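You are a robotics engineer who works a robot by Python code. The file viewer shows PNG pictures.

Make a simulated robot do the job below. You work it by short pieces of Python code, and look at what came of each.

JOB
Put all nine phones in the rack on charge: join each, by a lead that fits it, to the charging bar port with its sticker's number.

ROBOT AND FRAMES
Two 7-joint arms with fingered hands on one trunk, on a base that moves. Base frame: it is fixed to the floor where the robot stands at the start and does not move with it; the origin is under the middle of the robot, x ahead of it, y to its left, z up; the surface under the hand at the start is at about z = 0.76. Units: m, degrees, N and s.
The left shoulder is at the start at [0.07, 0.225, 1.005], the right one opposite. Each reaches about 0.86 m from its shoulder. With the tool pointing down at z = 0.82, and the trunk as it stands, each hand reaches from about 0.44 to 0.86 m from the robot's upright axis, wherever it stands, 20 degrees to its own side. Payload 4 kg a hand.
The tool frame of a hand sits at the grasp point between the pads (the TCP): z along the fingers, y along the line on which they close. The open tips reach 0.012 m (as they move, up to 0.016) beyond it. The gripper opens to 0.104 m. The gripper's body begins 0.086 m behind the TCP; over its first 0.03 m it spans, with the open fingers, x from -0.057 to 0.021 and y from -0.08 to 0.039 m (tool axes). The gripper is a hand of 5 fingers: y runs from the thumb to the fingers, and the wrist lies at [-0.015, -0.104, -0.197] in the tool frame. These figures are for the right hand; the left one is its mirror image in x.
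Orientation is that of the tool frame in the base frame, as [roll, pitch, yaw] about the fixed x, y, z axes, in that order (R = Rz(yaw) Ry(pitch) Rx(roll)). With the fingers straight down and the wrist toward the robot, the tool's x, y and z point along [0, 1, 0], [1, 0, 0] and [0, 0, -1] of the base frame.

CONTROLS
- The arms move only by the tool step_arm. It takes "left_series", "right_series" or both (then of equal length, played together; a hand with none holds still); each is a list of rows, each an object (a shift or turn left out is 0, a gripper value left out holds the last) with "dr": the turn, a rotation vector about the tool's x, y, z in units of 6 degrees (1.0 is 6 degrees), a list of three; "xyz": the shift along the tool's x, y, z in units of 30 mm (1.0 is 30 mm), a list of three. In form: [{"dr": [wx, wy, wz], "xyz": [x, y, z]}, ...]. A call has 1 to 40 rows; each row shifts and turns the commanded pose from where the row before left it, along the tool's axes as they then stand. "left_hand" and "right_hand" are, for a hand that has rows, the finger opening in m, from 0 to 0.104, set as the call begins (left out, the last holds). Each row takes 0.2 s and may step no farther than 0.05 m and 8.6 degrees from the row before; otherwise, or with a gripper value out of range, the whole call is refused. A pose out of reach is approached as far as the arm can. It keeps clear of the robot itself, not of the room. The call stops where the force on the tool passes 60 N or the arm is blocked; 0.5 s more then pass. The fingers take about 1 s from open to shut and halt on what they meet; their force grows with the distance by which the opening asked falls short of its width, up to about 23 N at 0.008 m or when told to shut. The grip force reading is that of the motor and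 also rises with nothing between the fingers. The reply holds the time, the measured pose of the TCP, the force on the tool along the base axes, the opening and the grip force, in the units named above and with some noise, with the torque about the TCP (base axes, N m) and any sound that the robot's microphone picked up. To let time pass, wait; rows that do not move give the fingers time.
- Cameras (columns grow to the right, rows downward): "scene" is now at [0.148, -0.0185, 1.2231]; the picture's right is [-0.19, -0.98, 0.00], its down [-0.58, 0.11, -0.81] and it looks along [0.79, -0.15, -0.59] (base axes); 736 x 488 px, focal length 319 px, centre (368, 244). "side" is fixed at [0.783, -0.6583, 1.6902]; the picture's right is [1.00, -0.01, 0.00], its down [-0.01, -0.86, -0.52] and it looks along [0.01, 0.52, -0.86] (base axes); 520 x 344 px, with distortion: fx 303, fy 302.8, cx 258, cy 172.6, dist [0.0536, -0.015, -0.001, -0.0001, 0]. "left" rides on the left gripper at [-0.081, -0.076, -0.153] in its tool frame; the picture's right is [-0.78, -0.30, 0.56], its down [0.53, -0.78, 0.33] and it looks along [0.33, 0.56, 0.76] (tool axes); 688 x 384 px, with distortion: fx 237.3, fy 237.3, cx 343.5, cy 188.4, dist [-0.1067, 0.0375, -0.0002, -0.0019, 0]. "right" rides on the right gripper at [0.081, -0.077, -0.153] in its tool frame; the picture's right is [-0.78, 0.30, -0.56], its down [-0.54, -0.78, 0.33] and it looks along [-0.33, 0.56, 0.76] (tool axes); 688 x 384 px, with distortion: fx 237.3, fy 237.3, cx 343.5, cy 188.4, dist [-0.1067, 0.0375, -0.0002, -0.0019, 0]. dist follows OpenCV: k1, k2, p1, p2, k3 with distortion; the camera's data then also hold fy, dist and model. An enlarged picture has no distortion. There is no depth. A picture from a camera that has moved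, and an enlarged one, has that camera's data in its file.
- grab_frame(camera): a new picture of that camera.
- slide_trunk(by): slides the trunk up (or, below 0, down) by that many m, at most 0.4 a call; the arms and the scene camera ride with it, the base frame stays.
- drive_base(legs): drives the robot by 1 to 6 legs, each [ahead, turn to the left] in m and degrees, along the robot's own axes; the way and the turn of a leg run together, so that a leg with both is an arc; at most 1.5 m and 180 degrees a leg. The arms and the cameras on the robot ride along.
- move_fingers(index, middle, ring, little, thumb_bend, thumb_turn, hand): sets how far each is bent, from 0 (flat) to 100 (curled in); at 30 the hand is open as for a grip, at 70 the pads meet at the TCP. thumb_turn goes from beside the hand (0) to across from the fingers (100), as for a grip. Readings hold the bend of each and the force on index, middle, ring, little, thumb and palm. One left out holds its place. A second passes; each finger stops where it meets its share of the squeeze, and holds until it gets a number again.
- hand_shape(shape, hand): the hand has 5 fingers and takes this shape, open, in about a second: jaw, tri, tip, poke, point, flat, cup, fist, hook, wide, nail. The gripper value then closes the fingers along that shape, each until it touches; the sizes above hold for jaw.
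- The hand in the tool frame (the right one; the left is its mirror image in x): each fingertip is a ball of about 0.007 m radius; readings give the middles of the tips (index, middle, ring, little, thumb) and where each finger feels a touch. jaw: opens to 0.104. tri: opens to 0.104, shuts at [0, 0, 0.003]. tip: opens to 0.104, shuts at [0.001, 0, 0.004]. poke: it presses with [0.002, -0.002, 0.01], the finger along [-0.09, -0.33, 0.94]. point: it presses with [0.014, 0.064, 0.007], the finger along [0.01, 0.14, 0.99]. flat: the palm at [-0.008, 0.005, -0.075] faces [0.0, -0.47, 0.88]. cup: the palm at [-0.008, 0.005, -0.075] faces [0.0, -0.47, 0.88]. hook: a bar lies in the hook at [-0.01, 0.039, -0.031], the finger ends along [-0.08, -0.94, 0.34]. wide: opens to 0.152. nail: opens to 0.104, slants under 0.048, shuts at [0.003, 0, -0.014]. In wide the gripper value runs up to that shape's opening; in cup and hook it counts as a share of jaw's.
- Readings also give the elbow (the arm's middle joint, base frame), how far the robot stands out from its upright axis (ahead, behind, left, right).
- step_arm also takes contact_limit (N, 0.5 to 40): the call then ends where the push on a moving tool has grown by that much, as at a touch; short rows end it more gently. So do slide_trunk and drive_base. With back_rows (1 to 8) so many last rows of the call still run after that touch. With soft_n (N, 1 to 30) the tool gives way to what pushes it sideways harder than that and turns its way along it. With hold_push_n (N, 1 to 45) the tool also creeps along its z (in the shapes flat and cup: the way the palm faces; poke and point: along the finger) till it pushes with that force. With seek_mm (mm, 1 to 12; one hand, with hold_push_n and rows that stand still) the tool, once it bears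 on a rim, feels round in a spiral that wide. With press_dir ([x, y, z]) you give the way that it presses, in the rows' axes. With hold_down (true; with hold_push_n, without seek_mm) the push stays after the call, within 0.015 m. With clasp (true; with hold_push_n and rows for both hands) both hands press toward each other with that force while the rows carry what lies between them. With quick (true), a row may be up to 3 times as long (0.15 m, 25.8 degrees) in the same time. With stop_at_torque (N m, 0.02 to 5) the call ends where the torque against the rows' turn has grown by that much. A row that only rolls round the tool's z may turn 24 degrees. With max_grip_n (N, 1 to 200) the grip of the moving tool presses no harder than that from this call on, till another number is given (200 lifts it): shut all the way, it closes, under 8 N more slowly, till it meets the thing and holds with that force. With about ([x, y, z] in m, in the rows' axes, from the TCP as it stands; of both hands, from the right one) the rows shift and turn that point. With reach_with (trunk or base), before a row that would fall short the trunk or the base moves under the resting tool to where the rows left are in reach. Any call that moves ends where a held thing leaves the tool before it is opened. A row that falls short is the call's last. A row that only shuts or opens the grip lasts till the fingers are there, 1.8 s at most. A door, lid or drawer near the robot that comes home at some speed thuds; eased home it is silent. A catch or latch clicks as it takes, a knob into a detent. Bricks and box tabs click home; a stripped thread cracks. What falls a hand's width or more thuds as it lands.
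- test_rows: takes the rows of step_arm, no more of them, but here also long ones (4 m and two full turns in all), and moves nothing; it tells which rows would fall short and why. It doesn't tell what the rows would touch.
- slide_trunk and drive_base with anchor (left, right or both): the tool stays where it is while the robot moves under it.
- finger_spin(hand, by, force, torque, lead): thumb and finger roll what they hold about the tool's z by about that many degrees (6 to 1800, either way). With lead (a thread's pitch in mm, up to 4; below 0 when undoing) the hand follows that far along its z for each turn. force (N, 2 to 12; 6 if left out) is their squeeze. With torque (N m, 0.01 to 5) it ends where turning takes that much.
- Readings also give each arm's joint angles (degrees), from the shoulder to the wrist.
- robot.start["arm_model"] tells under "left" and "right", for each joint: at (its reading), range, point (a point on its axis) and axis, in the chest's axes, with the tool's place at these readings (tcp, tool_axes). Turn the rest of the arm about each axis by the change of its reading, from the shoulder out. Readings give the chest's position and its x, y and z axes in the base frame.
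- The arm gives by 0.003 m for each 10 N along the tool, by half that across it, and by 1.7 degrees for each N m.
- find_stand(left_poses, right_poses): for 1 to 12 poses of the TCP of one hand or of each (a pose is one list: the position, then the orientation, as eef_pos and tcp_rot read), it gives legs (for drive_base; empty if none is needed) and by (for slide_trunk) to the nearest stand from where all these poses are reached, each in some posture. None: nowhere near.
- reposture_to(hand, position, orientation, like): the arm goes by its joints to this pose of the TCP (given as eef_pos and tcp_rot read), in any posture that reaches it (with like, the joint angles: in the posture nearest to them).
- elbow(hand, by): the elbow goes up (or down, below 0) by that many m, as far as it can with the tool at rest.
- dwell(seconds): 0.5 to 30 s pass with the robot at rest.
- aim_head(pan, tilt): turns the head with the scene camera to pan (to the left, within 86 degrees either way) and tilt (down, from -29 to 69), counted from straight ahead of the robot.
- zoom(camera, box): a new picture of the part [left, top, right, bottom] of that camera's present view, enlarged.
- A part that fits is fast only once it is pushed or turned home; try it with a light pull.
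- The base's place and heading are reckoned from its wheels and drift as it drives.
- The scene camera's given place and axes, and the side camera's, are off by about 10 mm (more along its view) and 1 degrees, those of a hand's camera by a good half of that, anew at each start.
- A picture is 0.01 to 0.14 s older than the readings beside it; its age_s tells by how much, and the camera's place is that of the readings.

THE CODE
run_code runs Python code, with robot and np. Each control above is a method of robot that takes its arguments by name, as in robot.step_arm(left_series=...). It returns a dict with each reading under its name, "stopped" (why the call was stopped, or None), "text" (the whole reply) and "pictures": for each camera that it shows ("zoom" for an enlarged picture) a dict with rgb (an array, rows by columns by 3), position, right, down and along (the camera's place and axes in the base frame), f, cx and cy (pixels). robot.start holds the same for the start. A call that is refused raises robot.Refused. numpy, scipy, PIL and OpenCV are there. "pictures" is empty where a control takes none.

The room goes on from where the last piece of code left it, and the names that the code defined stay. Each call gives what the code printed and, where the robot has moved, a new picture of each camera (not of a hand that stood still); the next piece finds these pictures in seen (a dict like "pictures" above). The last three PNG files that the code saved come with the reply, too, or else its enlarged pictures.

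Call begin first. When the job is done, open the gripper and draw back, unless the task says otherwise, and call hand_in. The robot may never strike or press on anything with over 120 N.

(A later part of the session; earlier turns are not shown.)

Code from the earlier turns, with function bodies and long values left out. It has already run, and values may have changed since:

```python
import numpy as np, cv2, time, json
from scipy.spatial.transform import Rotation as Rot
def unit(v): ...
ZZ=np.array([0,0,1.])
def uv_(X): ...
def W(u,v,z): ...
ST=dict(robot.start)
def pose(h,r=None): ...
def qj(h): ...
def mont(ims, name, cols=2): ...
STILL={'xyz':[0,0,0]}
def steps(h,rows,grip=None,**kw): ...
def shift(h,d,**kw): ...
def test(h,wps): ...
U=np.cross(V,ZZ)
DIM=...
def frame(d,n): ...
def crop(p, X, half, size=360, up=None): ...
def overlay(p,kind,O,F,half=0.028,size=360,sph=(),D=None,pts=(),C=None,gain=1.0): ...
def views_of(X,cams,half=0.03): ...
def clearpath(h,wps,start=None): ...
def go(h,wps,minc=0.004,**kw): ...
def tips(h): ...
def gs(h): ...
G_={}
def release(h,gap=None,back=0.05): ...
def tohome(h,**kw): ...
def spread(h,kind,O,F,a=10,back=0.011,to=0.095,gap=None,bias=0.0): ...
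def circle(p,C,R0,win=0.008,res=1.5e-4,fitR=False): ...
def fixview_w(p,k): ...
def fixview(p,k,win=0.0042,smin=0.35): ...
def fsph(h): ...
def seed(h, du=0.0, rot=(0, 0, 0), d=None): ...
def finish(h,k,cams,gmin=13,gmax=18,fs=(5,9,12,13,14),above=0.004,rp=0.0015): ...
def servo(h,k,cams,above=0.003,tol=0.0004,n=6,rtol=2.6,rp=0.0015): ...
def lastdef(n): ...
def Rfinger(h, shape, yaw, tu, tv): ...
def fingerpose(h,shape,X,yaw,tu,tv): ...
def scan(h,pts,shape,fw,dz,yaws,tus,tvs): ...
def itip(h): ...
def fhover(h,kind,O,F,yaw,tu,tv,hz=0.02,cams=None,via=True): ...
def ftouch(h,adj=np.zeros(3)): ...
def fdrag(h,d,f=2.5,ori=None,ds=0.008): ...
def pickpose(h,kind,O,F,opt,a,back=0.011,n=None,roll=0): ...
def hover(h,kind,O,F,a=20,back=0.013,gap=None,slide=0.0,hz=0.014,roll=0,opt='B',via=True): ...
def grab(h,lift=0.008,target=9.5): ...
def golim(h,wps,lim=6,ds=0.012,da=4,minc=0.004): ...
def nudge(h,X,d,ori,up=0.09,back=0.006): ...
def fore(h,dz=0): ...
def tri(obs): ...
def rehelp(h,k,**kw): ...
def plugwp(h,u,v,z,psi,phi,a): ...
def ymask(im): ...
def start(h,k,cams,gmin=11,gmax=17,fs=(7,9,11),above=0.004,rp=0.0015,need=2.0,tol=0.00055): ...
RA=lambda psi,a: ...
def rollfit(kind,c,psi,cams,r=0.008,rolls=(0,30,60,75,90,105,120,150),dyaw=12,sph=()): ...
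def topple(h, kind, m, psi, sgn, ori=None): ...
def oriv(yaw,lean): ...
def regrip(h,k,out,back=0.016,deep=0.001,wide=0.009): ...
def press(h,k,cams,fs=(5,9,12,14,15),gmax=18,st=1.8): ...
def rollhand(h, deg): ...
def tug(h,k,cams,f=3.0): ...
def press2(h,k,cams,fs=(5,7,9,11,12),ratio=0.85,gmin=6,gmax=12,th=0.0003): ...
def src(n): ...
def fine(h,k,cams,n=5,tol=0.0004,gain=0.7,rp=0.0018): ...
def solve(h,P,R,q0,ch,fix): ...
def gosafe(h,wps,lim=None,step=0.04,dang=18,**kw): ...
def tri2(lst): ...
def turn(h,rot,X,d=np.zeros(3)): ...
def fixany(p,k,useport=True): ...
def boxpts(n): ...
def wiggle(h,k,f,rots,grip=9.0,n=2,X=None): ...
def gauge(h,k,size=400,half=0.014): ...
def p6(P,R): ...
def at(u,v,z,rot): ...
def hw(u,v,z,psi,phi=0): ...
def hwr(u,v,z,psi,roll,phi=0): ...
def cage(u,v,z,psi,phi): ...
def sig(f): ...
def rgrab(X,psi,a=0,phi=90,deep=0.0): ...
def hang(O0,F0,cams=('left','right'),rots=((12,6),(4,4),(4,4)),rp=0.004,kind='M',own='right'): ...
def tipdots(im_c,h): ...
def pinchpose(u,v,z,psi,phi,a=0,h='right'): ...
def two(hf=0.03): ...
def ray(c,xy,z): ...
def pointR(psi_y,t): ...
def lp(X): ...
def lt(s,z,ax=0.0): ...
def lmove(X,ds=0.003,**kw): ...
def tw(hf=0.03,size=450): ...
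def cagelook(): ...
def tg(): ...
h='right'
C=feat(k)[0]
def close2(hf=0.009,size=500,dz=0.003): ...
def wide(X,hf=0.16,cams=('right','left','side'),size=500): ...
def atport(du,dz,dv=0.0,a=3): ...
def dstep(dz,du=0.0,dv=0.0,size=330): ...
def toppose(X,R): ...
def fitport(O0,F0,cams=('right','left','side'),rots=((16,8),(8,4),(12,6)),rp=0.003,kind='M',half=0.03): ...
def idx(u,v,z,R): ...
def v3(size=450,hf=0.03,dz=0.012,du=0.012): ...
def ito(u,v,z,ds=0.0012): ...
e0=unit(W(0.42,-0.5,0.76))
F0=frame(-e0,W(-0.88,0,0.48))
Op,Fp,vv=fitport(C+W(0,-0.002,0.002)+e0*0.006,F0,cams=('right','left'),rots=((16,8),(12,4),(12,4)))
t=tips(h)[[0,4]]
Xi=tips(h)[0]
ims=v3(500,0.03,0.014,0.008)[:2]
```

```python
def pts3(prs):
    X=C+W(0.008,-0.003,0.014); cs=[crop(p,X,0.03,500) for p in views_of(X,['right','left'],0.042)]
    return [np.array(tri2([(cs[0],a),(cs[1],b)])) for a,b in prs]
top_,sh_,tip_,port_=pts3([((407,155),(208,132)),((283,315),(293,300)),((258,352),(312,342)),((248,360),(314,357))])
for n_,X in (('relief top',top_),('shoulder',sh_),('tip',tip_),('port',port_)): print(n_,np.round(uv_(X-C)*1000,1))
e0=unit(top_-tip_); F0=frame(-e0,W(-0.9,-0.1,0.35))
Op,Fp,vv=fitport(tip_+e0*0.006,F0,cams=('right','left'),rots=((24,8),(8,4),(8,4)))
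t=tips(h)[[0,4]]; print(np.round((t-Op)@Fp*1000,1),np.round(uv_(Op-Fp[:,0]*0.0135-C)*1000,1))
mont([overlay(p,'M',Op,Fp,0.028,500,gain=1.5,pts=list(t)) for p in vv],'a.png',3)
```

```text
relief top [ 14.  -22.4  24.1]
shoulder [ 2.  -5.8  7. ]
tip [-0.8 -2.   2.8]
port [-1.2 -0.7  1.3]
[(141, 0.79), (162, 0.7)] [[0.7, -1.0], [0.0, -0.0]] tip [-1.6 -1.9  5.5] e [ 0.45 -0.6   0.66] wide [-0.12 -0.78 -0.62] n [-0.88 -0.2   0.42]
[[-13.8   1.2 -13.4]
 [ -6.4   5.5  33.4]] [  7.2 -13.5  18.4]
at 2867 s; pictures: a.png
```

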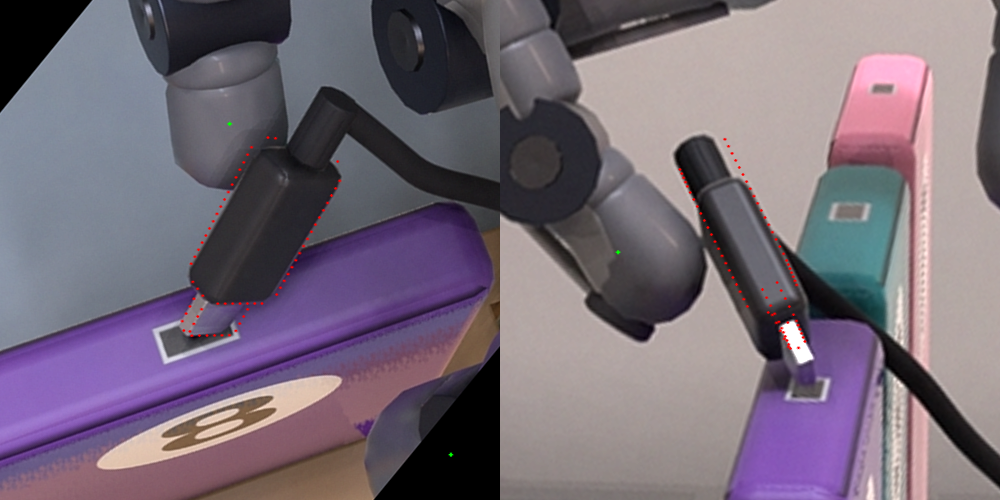

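```python
y=pose(h)[1][:,1]
for gp,dy in ((0.024,0.0042),(0.016,0.0042)):
    shift(h,y*dy,ds=0.002); steps(h,[STILL]*2,grip=gp)
ims=v3(450,0.03,0.014,0.008)[:2]
Xg=C+W(0.0081,-0.0142,0.0158); d=Xg-tips(h)[[0,4]].mean(0); print(np.round(uv_(d)*1000,1))
shift(h,d,ds=0.002); steps(h,[STILL]*7,grip=0.0,max_grip_n=4); gs(h)
ims+=v3(450,0.03,0.014,0.008)[:2]
mont(ims,'a.png',2)
```

```text
[ 1.  -0.9 -1.9]
gap 0.0029 motor 4.8 ff [4.3, 0.1, 0.1, 0.1, 4.0] tips [0.0004, 0.0081, 0.0038] [0.0, -0.0094, 0.0036] touch ([0.0013, 0.0034, 0.0051], [0.0009, -0.0031, 0.0034]) F [0.1, 0.5, 0.4] z 0.9346
at 2874 s; pictures: scene, right, side, a.png
```

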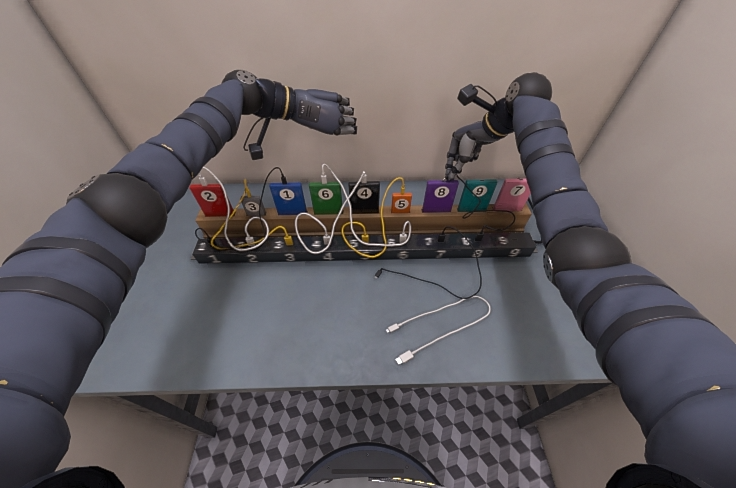

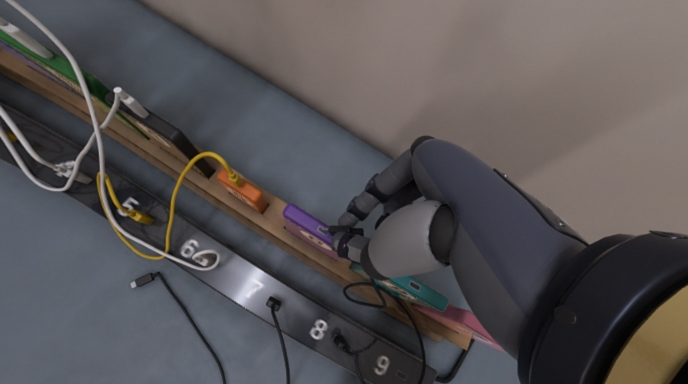

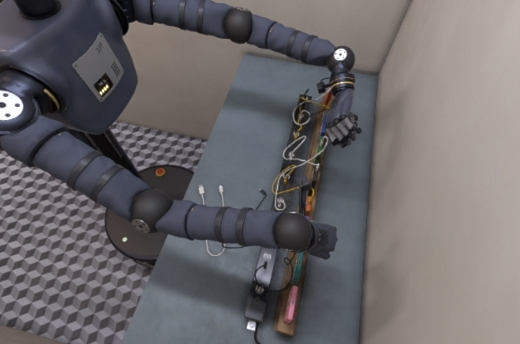

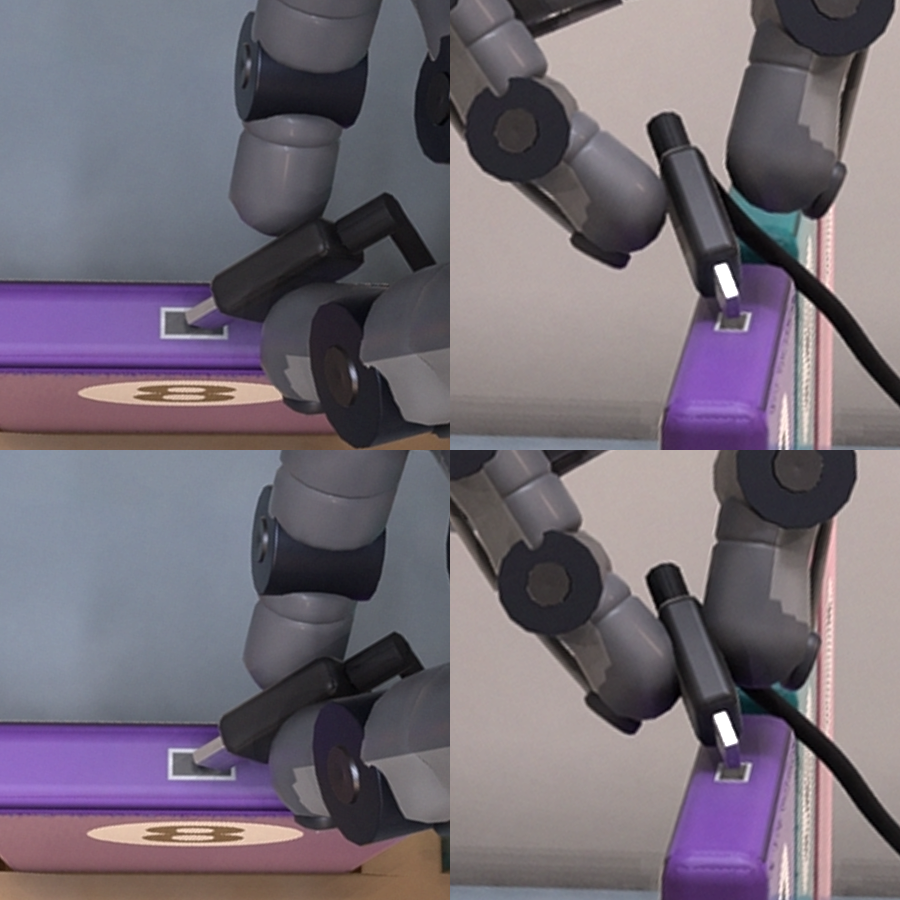

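```python
import inspect
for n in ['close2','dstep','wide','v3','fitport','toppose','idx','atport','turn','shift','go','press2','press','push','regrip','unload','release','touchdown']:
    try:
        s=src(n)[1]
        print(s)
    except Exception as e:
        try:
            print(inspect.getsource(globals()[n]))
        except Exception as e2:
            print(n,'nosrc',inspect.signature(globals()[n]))
print(pose('right')); print(C, uv_(C))
```

```text
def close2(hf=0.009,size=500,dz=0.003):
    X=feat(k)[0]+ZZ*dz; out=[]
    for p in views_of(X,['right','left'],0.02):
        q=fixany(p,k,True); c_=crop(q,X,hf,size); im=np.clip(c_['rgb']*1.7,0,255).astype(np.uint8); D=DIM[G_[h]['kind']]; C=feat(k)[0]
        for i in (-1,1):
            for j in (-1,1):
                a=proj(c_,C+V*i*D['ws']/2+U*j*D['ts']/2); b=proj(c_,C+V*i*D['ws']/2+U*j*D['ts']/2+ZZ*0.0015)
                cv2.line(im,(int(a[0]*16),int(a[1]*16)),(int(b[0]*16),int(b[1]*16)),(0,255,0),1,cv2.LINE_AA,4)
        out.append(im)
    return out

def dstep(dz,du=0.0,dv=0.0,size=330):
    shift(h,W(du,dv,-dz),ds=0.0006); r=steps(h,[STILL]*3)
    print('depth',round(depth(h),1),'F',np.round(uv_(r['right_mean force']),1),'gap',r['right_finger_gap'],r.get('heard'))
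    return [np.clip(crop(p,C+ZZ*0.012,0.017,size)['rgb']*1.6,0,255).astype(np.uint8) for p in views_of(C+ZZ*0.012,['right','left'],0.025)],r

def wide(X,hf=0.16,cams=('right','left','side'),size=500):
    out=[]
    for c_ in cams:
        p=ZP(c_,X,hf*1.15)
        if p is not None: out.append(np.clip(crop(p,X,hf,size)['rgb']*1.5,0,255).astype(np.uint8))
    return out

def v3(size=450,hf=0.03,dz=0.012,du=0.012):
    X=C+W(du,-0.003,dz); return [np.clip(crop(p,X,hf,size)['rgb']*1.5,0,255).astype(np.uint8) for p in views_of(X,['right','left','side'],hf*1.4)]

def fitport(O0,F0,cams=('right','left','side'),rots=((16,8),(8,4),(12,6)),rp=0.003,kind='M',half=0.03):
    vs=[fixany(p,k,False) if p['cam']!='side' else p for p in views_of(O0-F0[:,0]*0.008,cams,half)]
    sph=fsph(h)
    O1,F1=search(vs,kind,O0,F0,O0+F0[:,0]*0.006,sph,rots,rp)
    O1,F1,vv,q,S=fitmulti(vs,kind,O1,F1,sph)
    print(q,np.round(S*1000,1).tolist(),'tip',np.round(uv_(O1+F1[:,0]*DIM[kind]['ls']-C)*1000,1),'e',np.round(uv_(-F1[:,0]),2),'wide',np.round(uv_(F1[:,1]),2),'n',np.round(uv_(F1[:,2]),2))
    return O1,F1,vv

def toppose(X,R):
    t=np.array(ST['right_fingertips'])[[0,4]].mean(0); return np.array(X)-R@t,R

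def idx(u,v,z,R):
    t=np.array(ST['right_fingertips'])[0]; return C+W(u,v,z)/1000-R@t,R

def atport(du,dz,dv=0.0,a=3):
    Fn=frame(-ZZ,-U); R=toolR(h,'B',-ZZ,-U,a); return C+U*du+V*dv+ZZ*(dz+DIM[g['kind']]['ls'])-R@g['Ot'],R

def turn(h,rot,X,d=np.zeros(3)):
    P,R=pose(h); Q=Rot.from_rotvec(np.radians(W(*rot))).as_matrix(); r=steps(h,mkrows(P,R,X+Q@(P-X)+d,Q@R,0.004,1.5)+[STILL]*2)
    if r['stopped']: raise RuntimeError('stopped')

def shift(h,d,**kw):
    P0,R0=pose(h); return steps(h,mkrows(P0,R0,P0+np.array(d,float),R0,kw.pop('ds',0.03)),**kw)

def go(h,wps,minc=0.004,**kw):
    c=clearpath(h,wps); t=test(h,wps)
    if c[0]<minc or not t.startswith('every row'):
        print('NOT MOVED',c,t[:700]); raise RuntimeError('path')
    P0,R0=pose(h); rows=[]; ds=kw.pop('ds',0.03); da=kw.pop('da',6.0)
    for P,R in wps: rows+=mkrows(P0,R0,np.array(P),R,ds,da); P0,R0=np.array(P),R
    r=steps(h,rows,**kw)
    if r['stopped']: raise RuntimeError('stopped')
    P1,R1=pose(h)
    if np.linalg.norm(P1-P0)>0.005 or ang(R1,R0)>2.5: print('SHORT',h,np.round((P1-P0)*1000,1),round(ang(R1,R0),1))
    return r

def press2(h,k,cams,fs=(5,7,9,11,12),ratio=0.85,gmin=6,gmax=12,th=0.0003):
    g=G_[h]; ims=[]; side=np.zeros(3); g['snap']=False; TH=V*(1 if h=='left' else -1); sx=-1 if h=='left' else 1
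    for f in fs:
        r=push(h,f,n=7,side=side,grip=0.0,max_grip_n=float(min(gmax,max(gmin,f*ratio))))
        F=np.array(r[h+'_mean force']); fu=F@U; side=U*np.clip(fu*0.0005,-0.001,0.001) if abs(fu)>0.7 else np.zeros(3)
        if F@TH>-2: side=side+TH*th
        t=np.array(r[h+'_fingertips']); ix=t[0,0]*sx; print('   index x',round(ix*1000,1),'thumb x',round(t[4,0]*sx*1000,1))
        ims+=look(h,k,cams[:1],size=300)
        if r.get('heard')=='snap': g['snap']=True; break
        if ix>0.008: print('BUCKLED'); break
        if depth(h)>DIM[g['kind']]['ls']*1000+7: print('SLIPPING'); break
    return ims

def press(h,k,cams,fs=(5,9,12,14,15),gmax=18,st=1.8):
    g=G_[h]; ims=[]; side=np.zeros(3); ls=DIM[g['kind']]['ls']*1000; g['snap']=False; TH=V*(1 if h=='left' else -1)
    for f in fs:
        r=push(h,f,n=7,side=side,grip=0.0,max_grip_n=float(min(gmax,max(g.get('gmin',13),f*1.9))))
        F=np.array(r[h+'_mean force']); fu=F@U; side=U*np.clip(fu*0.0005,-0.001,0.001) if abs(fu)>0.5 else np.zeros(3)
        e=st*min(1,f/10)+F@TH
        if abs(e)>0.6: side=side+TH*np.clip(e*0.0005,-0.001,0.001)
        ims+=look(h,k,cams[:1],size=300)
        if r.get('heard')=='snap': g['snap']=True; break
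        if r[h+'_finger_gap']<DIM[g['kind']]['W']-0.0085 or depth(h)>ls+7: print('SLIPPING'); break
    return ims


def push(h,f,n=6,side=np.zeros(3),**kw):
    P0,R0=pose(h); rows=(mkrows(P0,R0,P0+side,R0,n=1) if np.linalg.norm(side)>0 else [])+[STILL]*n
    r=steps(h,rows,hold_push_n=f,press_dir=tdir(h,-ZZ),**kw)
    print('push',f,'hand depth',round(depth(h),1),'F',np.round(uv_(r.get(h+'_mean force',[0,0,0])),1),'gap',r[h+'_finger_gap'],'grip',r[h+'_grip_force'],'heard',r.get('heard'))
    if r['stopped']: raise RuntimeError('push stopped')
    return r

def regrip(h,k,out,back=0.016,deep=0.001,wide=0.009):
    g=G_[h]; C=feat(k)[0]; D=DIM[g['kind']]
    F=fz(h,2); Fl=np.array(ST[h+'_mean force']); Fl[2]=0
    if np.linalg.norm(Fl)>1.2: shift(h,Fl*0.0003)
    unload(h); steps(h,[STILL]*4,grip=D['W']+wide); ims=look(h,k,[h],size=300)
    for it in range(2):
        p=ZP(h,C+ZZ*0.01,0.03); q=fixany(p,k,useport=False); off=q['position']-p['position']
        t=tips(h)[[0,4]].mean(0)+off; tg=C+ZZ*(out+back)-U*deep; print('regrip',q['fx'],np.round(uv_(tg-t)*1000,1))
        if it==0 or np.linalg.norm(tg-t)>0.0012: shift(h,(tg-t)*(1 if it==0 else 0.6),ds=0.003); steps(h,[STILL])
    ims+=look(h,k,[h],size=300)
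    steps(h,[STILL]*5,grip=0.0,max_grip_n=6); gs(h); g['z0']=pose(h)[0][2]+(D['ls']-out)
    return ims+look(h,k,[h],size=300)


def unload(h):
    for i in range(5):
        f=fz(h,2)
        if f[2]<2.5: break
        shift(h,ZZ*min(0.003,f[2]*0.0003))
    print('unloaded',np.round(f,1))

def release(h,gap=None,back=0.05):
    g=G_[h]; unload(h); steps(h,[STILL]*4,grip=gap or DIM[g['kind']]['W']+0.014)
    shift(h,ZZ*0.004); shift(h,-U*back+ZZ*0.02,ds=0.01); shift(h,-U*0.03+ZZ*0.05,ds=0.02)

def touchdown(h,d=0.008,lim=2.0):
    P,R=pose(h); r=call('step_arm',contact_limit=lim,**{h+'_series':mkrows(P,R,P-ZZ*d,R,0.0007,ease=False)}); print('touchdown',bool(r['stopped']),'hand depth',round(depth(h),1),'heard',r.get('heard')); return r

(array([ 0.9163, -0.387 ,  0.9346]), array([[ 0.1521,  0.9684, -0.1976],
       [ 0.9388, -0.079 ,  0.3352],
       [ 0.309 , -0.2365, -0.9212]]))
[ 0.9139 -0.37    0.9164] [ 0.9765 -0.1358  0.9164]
at 2874 s; pictures: none, as the robot has not moved
```

```python
ims=v3(size=600,hf=0.03)+close2(hf=0.012,size=600)+wide(C,0.12,cams=('left',),size=600)
mont(ims,'a.png',3)
print(np.round(uv_((tips(h)[[0,4]]-C))*1000,1) if False else [np.round(uv_(t-C)*1000,1) for t in tips(h)])
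print(DIM['M'], qj('right'))
```

```text
[array([ 13.2, -13.2,  13. ]), array([ 18.1, -39.9,  68.2]), array([ 19.8, -58.2,  69. ]), array([ 21.1, -69.7,  70.8]), array([ -3.5, -16.4,  17.2])]
{'L': 0.0198, 'W': 0.0099, 'T': 0.006, 'r': 0.0012, 'ls': 0.006, 'ws': 0.0068, 'ts': 0.0019, 'rs': 0.0001} [ 61.3  11.8 -14.3  47.8  37.  -84.8   2.2]
at 2874 s; pictures: a.png
```

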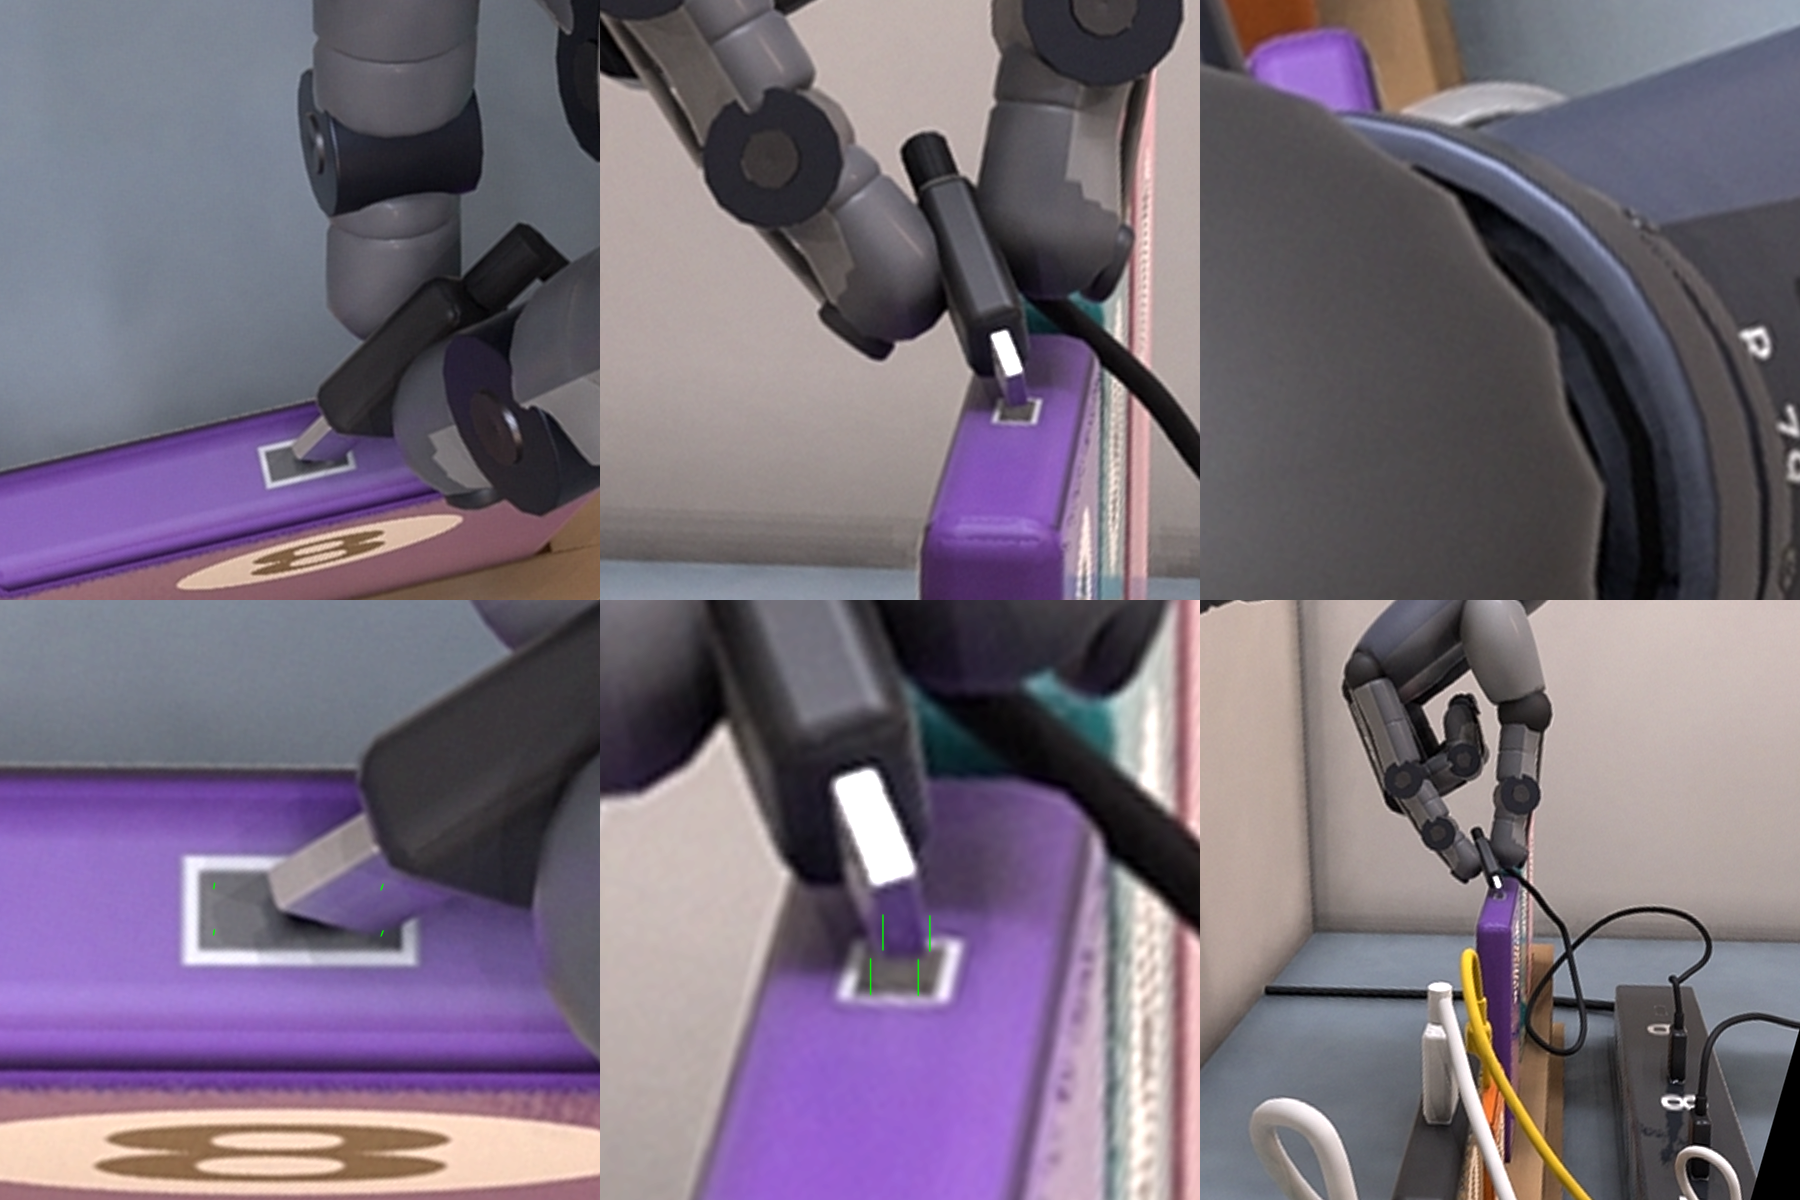

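```python
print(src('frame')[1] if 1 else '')
r=steps(h,[STILL]*3,grip=0.0,max_grip_n=6); print(r['right_finger_gap'],r['right_grip_force'])
e0=W(0.30,-0.64,0.70); e0/=np.linalg.norm(e0)
n0=-U-e0*(-U@e0); n0/=np.linalg.norm(n0)
F0=frame(-e0,n0); tip0=C+W(0.0008,-0.0005,0.0025); O0=tip0+e0*0.006
O1,F1,vv=fitport(O0,F0,cams=('right','left'),rots=((12,6),(8,4),(12,6)))
ims=[]
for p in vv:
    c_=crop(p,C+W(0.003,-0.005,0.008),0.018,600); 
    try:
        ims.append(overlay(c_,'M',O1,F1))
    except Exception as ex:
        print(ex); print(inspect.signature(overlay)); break
if ims: mont(ims,'a.png',2)
```

```text
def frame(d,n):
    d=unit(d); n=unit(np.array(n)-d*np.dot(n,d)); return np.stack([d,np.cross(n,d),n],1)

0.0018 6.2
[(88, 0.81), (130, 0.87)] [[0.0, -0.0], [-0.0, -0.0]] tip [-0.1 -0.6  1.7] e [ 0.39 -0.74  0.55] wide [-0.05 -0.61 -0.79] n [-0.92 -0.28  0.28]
at 2875 s; pictures: scene, side, a.png
```

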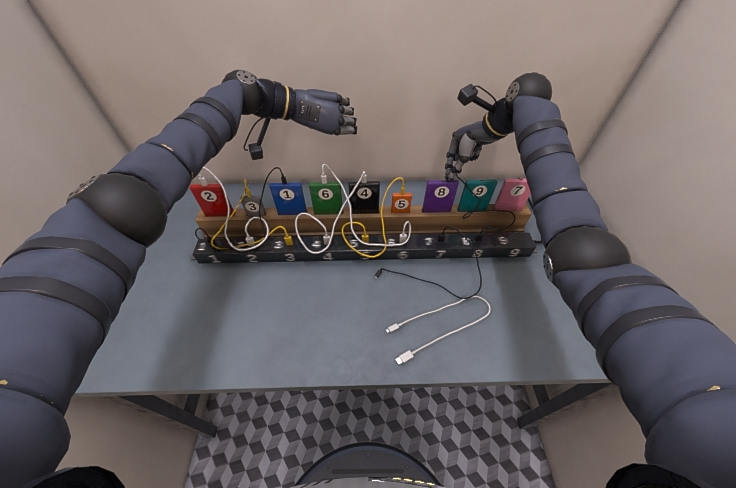

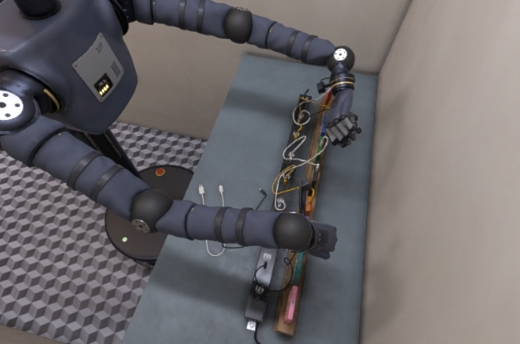

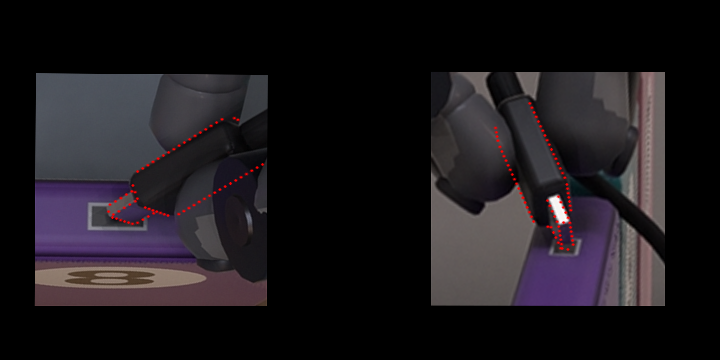

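```python
P,R=pose(h); g=G_[h]; g['Ot']=R.T@(O1-P); g['Ft']=R.T@F1
Fn=frame(-ZZ,-U); Q=Fn@F1.T; rvq=Rot.from_matrix(Q).as_rotvec(); print('turn',np.round(uv_(np.degrees(rvq)),1))
def upr(f,dz=0.003,du=0,dv=0):
    Qf=Rot.from_rotvec(rvq*f).as_matrix(); Rn=Qf@R; tipt=g['Ot']+g['Ft'][:,0]*0.006
    return C+W(du,dv,dz)-Rn@tipt,Rn
wps=[upr(f,0.004+0.002*(1-f)) for f in (0,0.25,0.5,0.75,1)]
print(test(h,wps)[:600]); print(clearpath(h,wps))
Pn,Rn=wps[-1]; print(np.round(uv_(Pn),3),[np.round(uv_(Rn[:,i]),2) for i in range(3)])
print('cam',np.round(uv_(Pn+Rn@[0.081,-0.077,-0.153]),3),'wrist',np.round(uv_(Pn+Rn@[-0.015,-0.104,-0.197]),3))
print('left',np.round(uv_(pose('left')[0]),3),[np.round(uv_(t),3) for t in tips('left')])
print([np.round(uv_(Pn+Rn@np.array(t)),3) for t in ST['right_fingertips']])
mont(v3(size=300)[:2],'a.png',2)
```

```text
turn [-51.9 -22.8  -7.7]
every row is in reach
right fingertips at the last pose, as now bent (base frame): [[0.921, -0.368, 0.94], [0.911, -0.338, 0.995], [0.904, -0.347, 1.009], [0.9, -0.352, 1.021], [0.904, -0.365, 0.94]]
(0.0368, 'dip_m', 'ph8')
[ 0.974 -0.132  0.943] [array([ 0.1 ,  0.82, -0.56]), array([ 0.99, -0.04,  0.13]), array([ 0.08, -0.57, -0.82])]
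cam [0.893 0.025 1.013] wrist [ 0.853 -0.028  1.1  ]
left [1.053 0.088 1.021] [array([1.037, 0.087, 1.025]), array([1.024, 0.11 , 1.052]), array([1.026, 0.113, 1.071]), array([1.027, 0.113, 1.084]), array([1.046, 0.105, 1.025])]
[array([ 0.982, -0.133,  0.939]), array([ 0.966, -0.105,  0.995]), array([ 0.961, -0.115,  1.009]), array([ 0.959, -0.122,  1.02 ]), array([ 0.965, -0.134,  0.939])]
at 2875 s; pictures: scene, side, a.png
```

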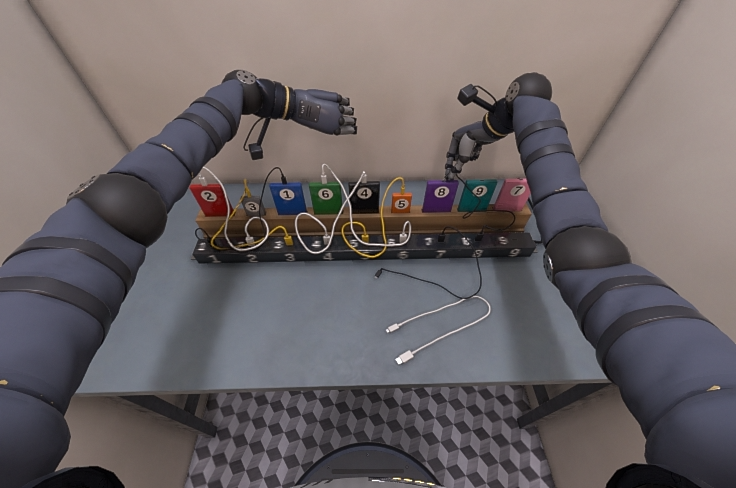

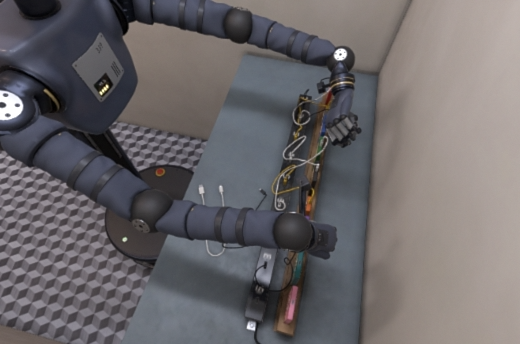

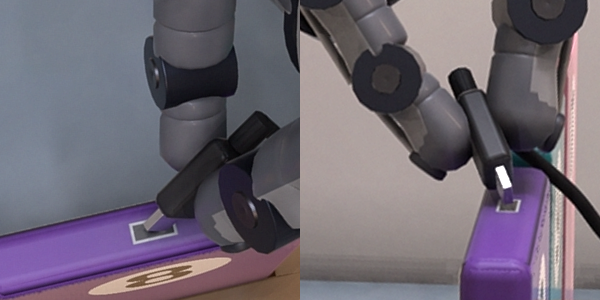

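```python
shift(h,ZZ*0.003,ds=0.001)
r=go(h,[upr(0.25,0.0055),upr(0.5,0.005)],ds=0.004,da=2.5); r=steps(h,[STILL]*3)
print(r['right_finger_gap'],r['right_grip_force'],np.round(uv_(r['right_mean force']),1))
mont(v3(size=600,hf=0.03,dz=0.018,du=0.003),'a.png',3)
```

```text
0.0015 6.7 [-0.1 -0.   0.1]
at 2880 s; pictures: scene, right, side, a.png
```

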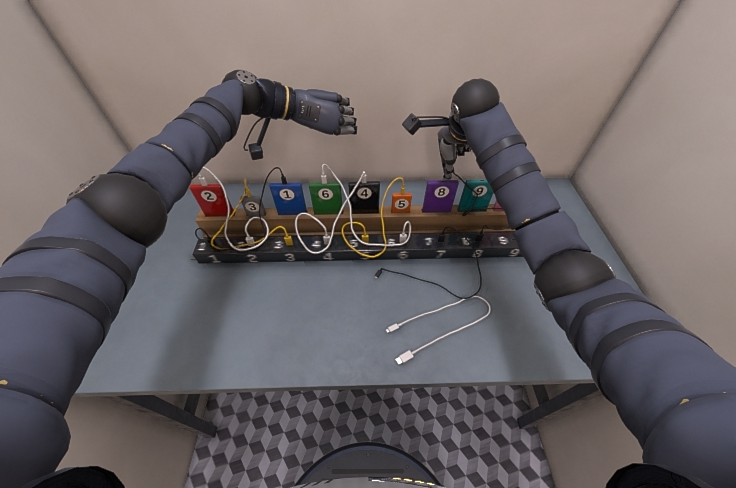

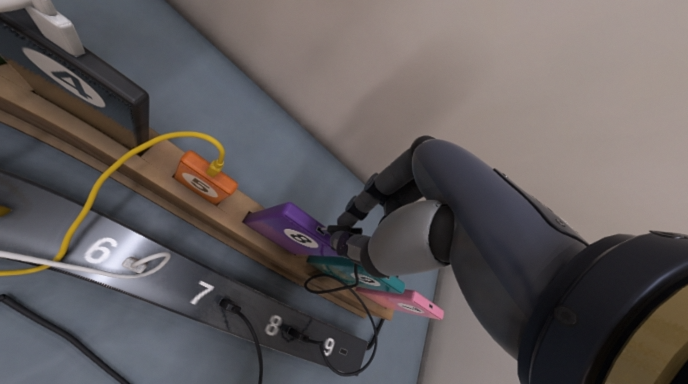

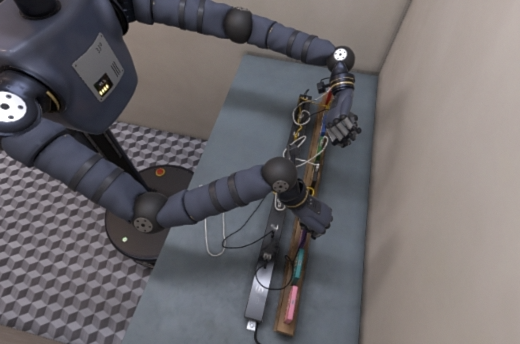

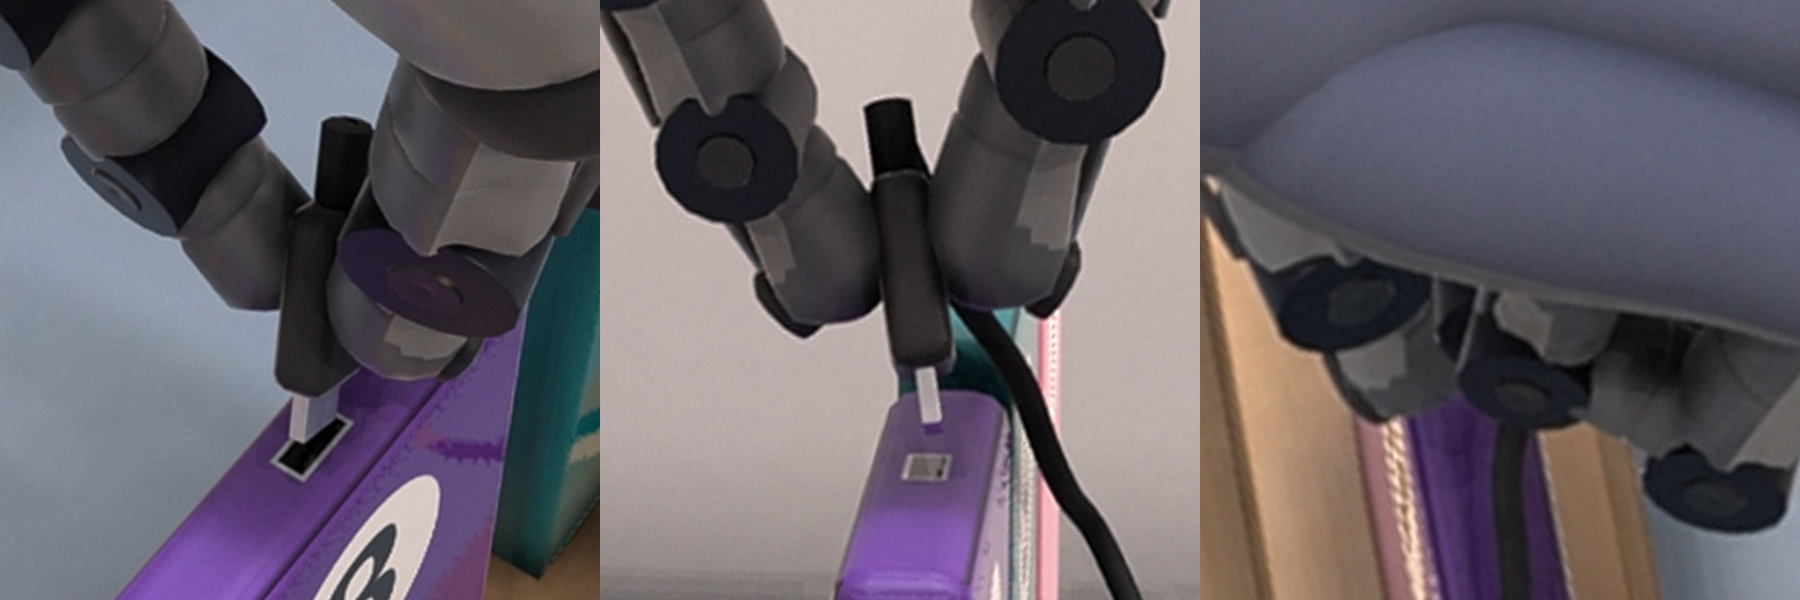

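```python
r=go(h,[upr(0.75,0.0045),upr(1.0,0.004)],ds=0.004,da=2.5); r=steps(h,[STILL]*3)
print(r['right_finger_gap'],r['right_grip_force'],np.round(uv_(r['right_mean force']),1),qj('right'))
P,R=pose(h); O1,F1,vv=fitport(P+R@g['Ot'],R@g['Ft'],cams=('right','left','side'),rots=((8,4),(8,4),(8,4)))
ims=v3(size=600,hf=0.03,dz=0.018,du=0.003)
ims+=[overlay(crop(p,C+W(0,0,0.014),0.02,600),'M',O1,F1) for p in vv]
mont(ims,'a.png',3)
```

```text
0.0017 5.6 [-0.2 -0.2 -0.2] [ 54.2   9.6 -47.1  73.9  -9.2 -90.1  25.2]
[(83, 0.82), (100, 0.98), (94, 0.53)] [[0.6, 1.1], [0.0, 0.1], [-2.4, -1.0]] tip [-1.2 -0.8  1. ] e [-0.04 -0.02  1.  ] wide [ 0.07 -1.   -0.02] n [-1.   -0.07 -0.04]
at 2884 s; pictures: scene, right, side, a.png
```

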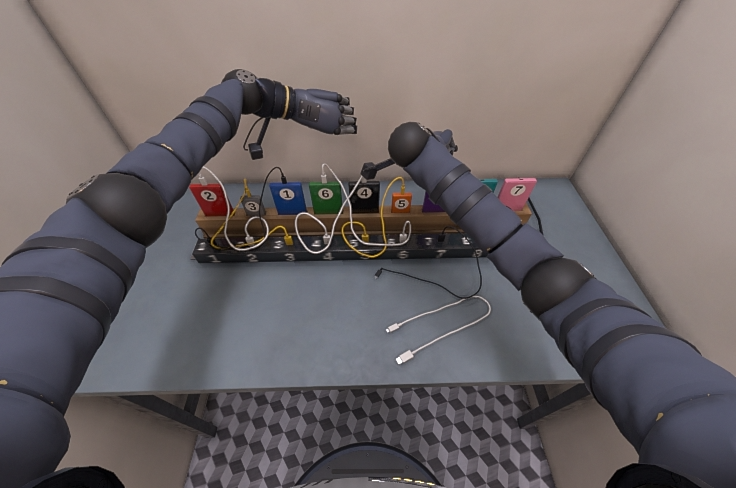

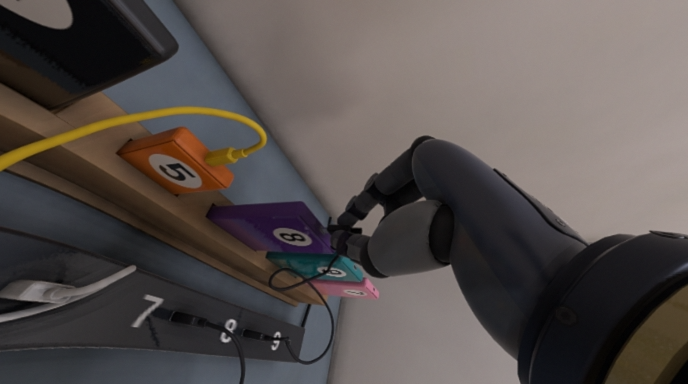

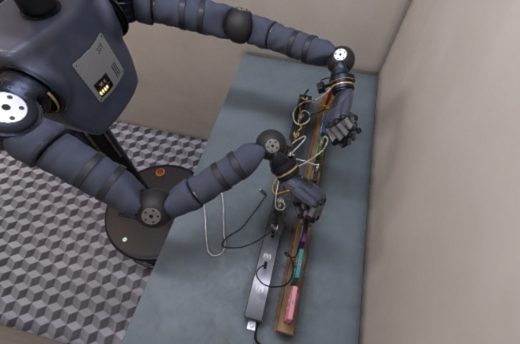

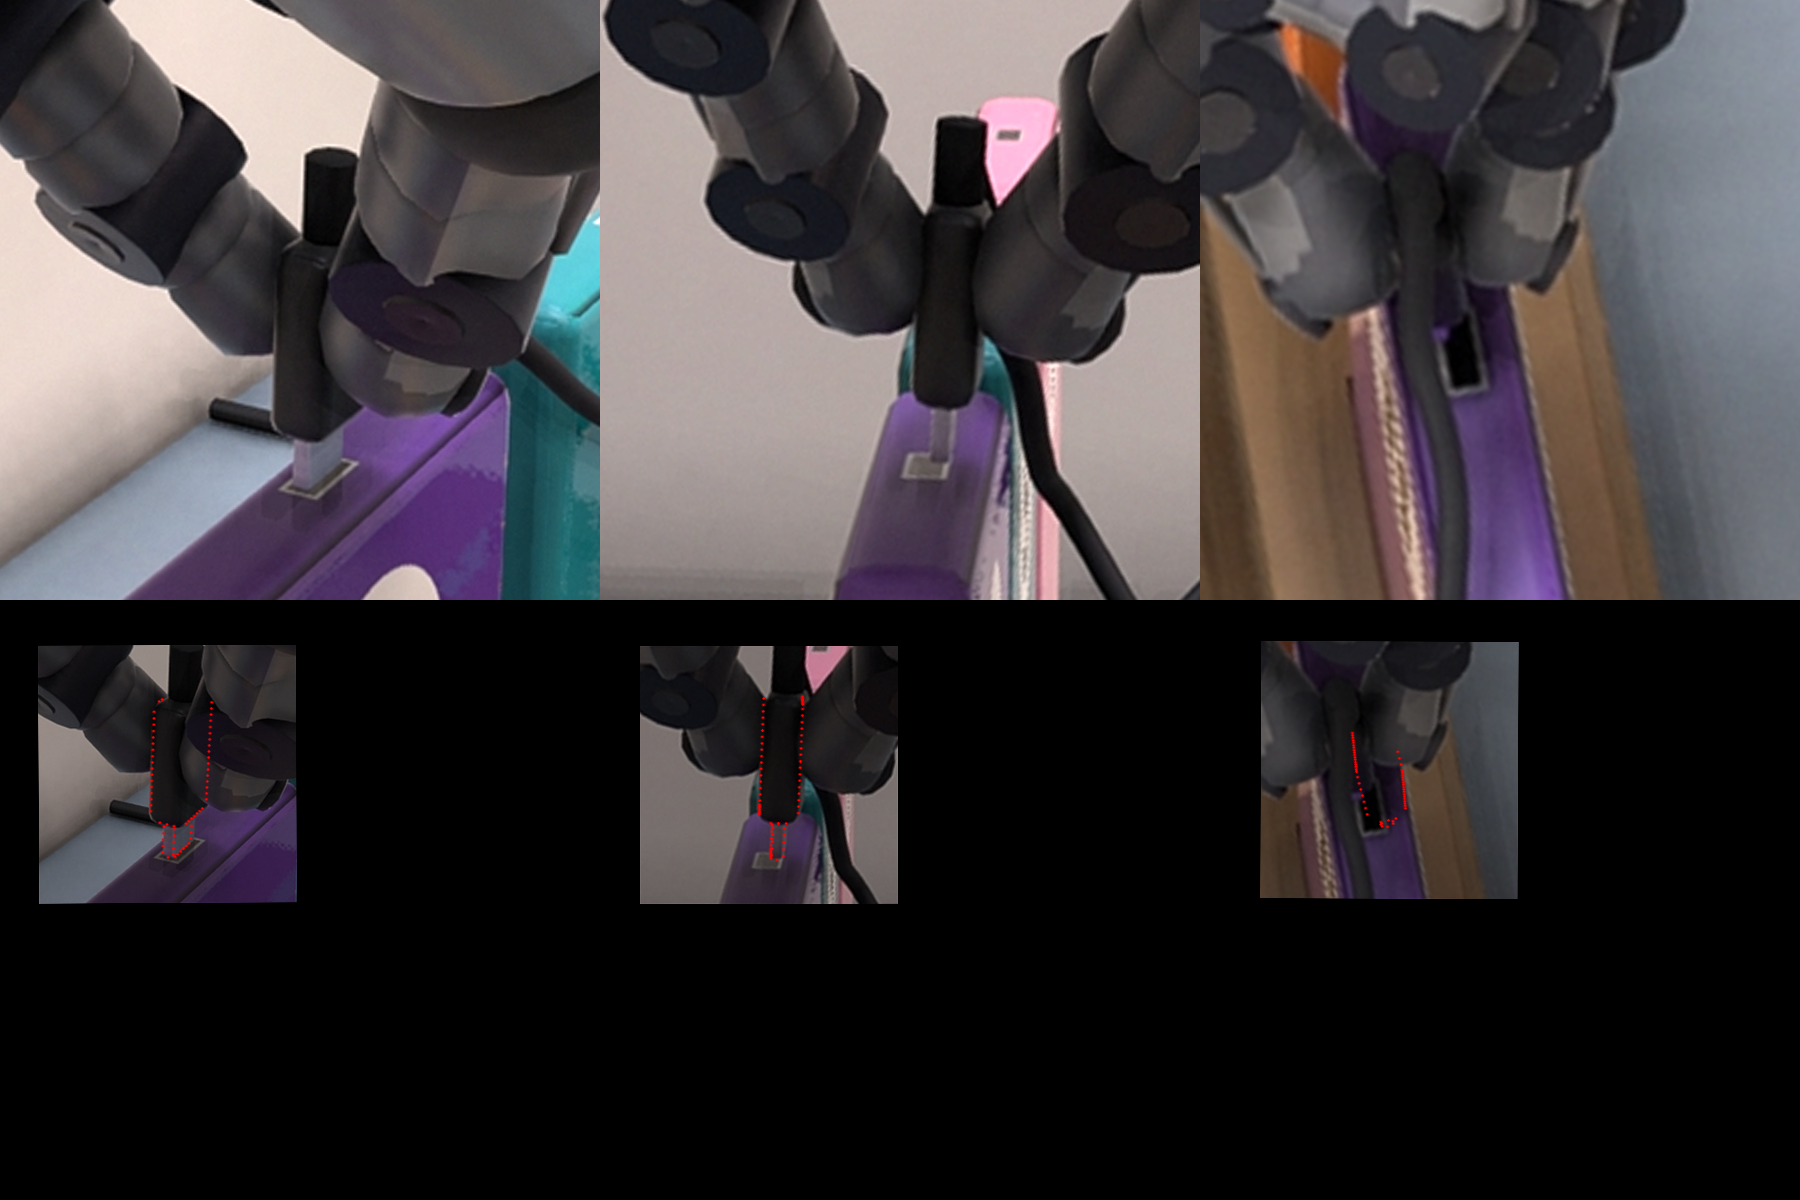

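```python
P,R=pose(h); g['Ot']=R.T@(O1-P); g['Ft']=R.T@F1; g['z0']=P[2]-0.001
tipw=O1+F1[:,0]*0.006
a=close2(hf=0.009,size=500)
turn(h,(-0.5,2.0,-2.5),tipw,W(0.0010,0.0004,0.0008)); steps(h,[STILL]*2)
P,R=pose(h); O1,F1,vv=fitport(P+R@g['Ot'],R@g['Ft'],cams=('right','left'),rots=((4,2),(4,2),(6,3)))
sv=[np.clip(crop(p,C+ZZ*0.003,0.012,500)['rgb']*1.7,0,255).astype(np.uint8) for p in views_of(C+ZZ*0.003,['side'],0.03)]
mont(a+sv+close2(hf=0.009,size=500),'a.png',3)
```

```text
[(78, 0.81), (97, 0.97)] [[-0.1, 0.2], [0.0, 0.0]] tip [ 0.6 -0.4  1.4] e [ 0.01 -0.02  1.  ] wide [ 0.04 -1.   -0.02] n [-1.   -0.04  0.  ]
at 2886 s; pictures: scene, side, a.png
```

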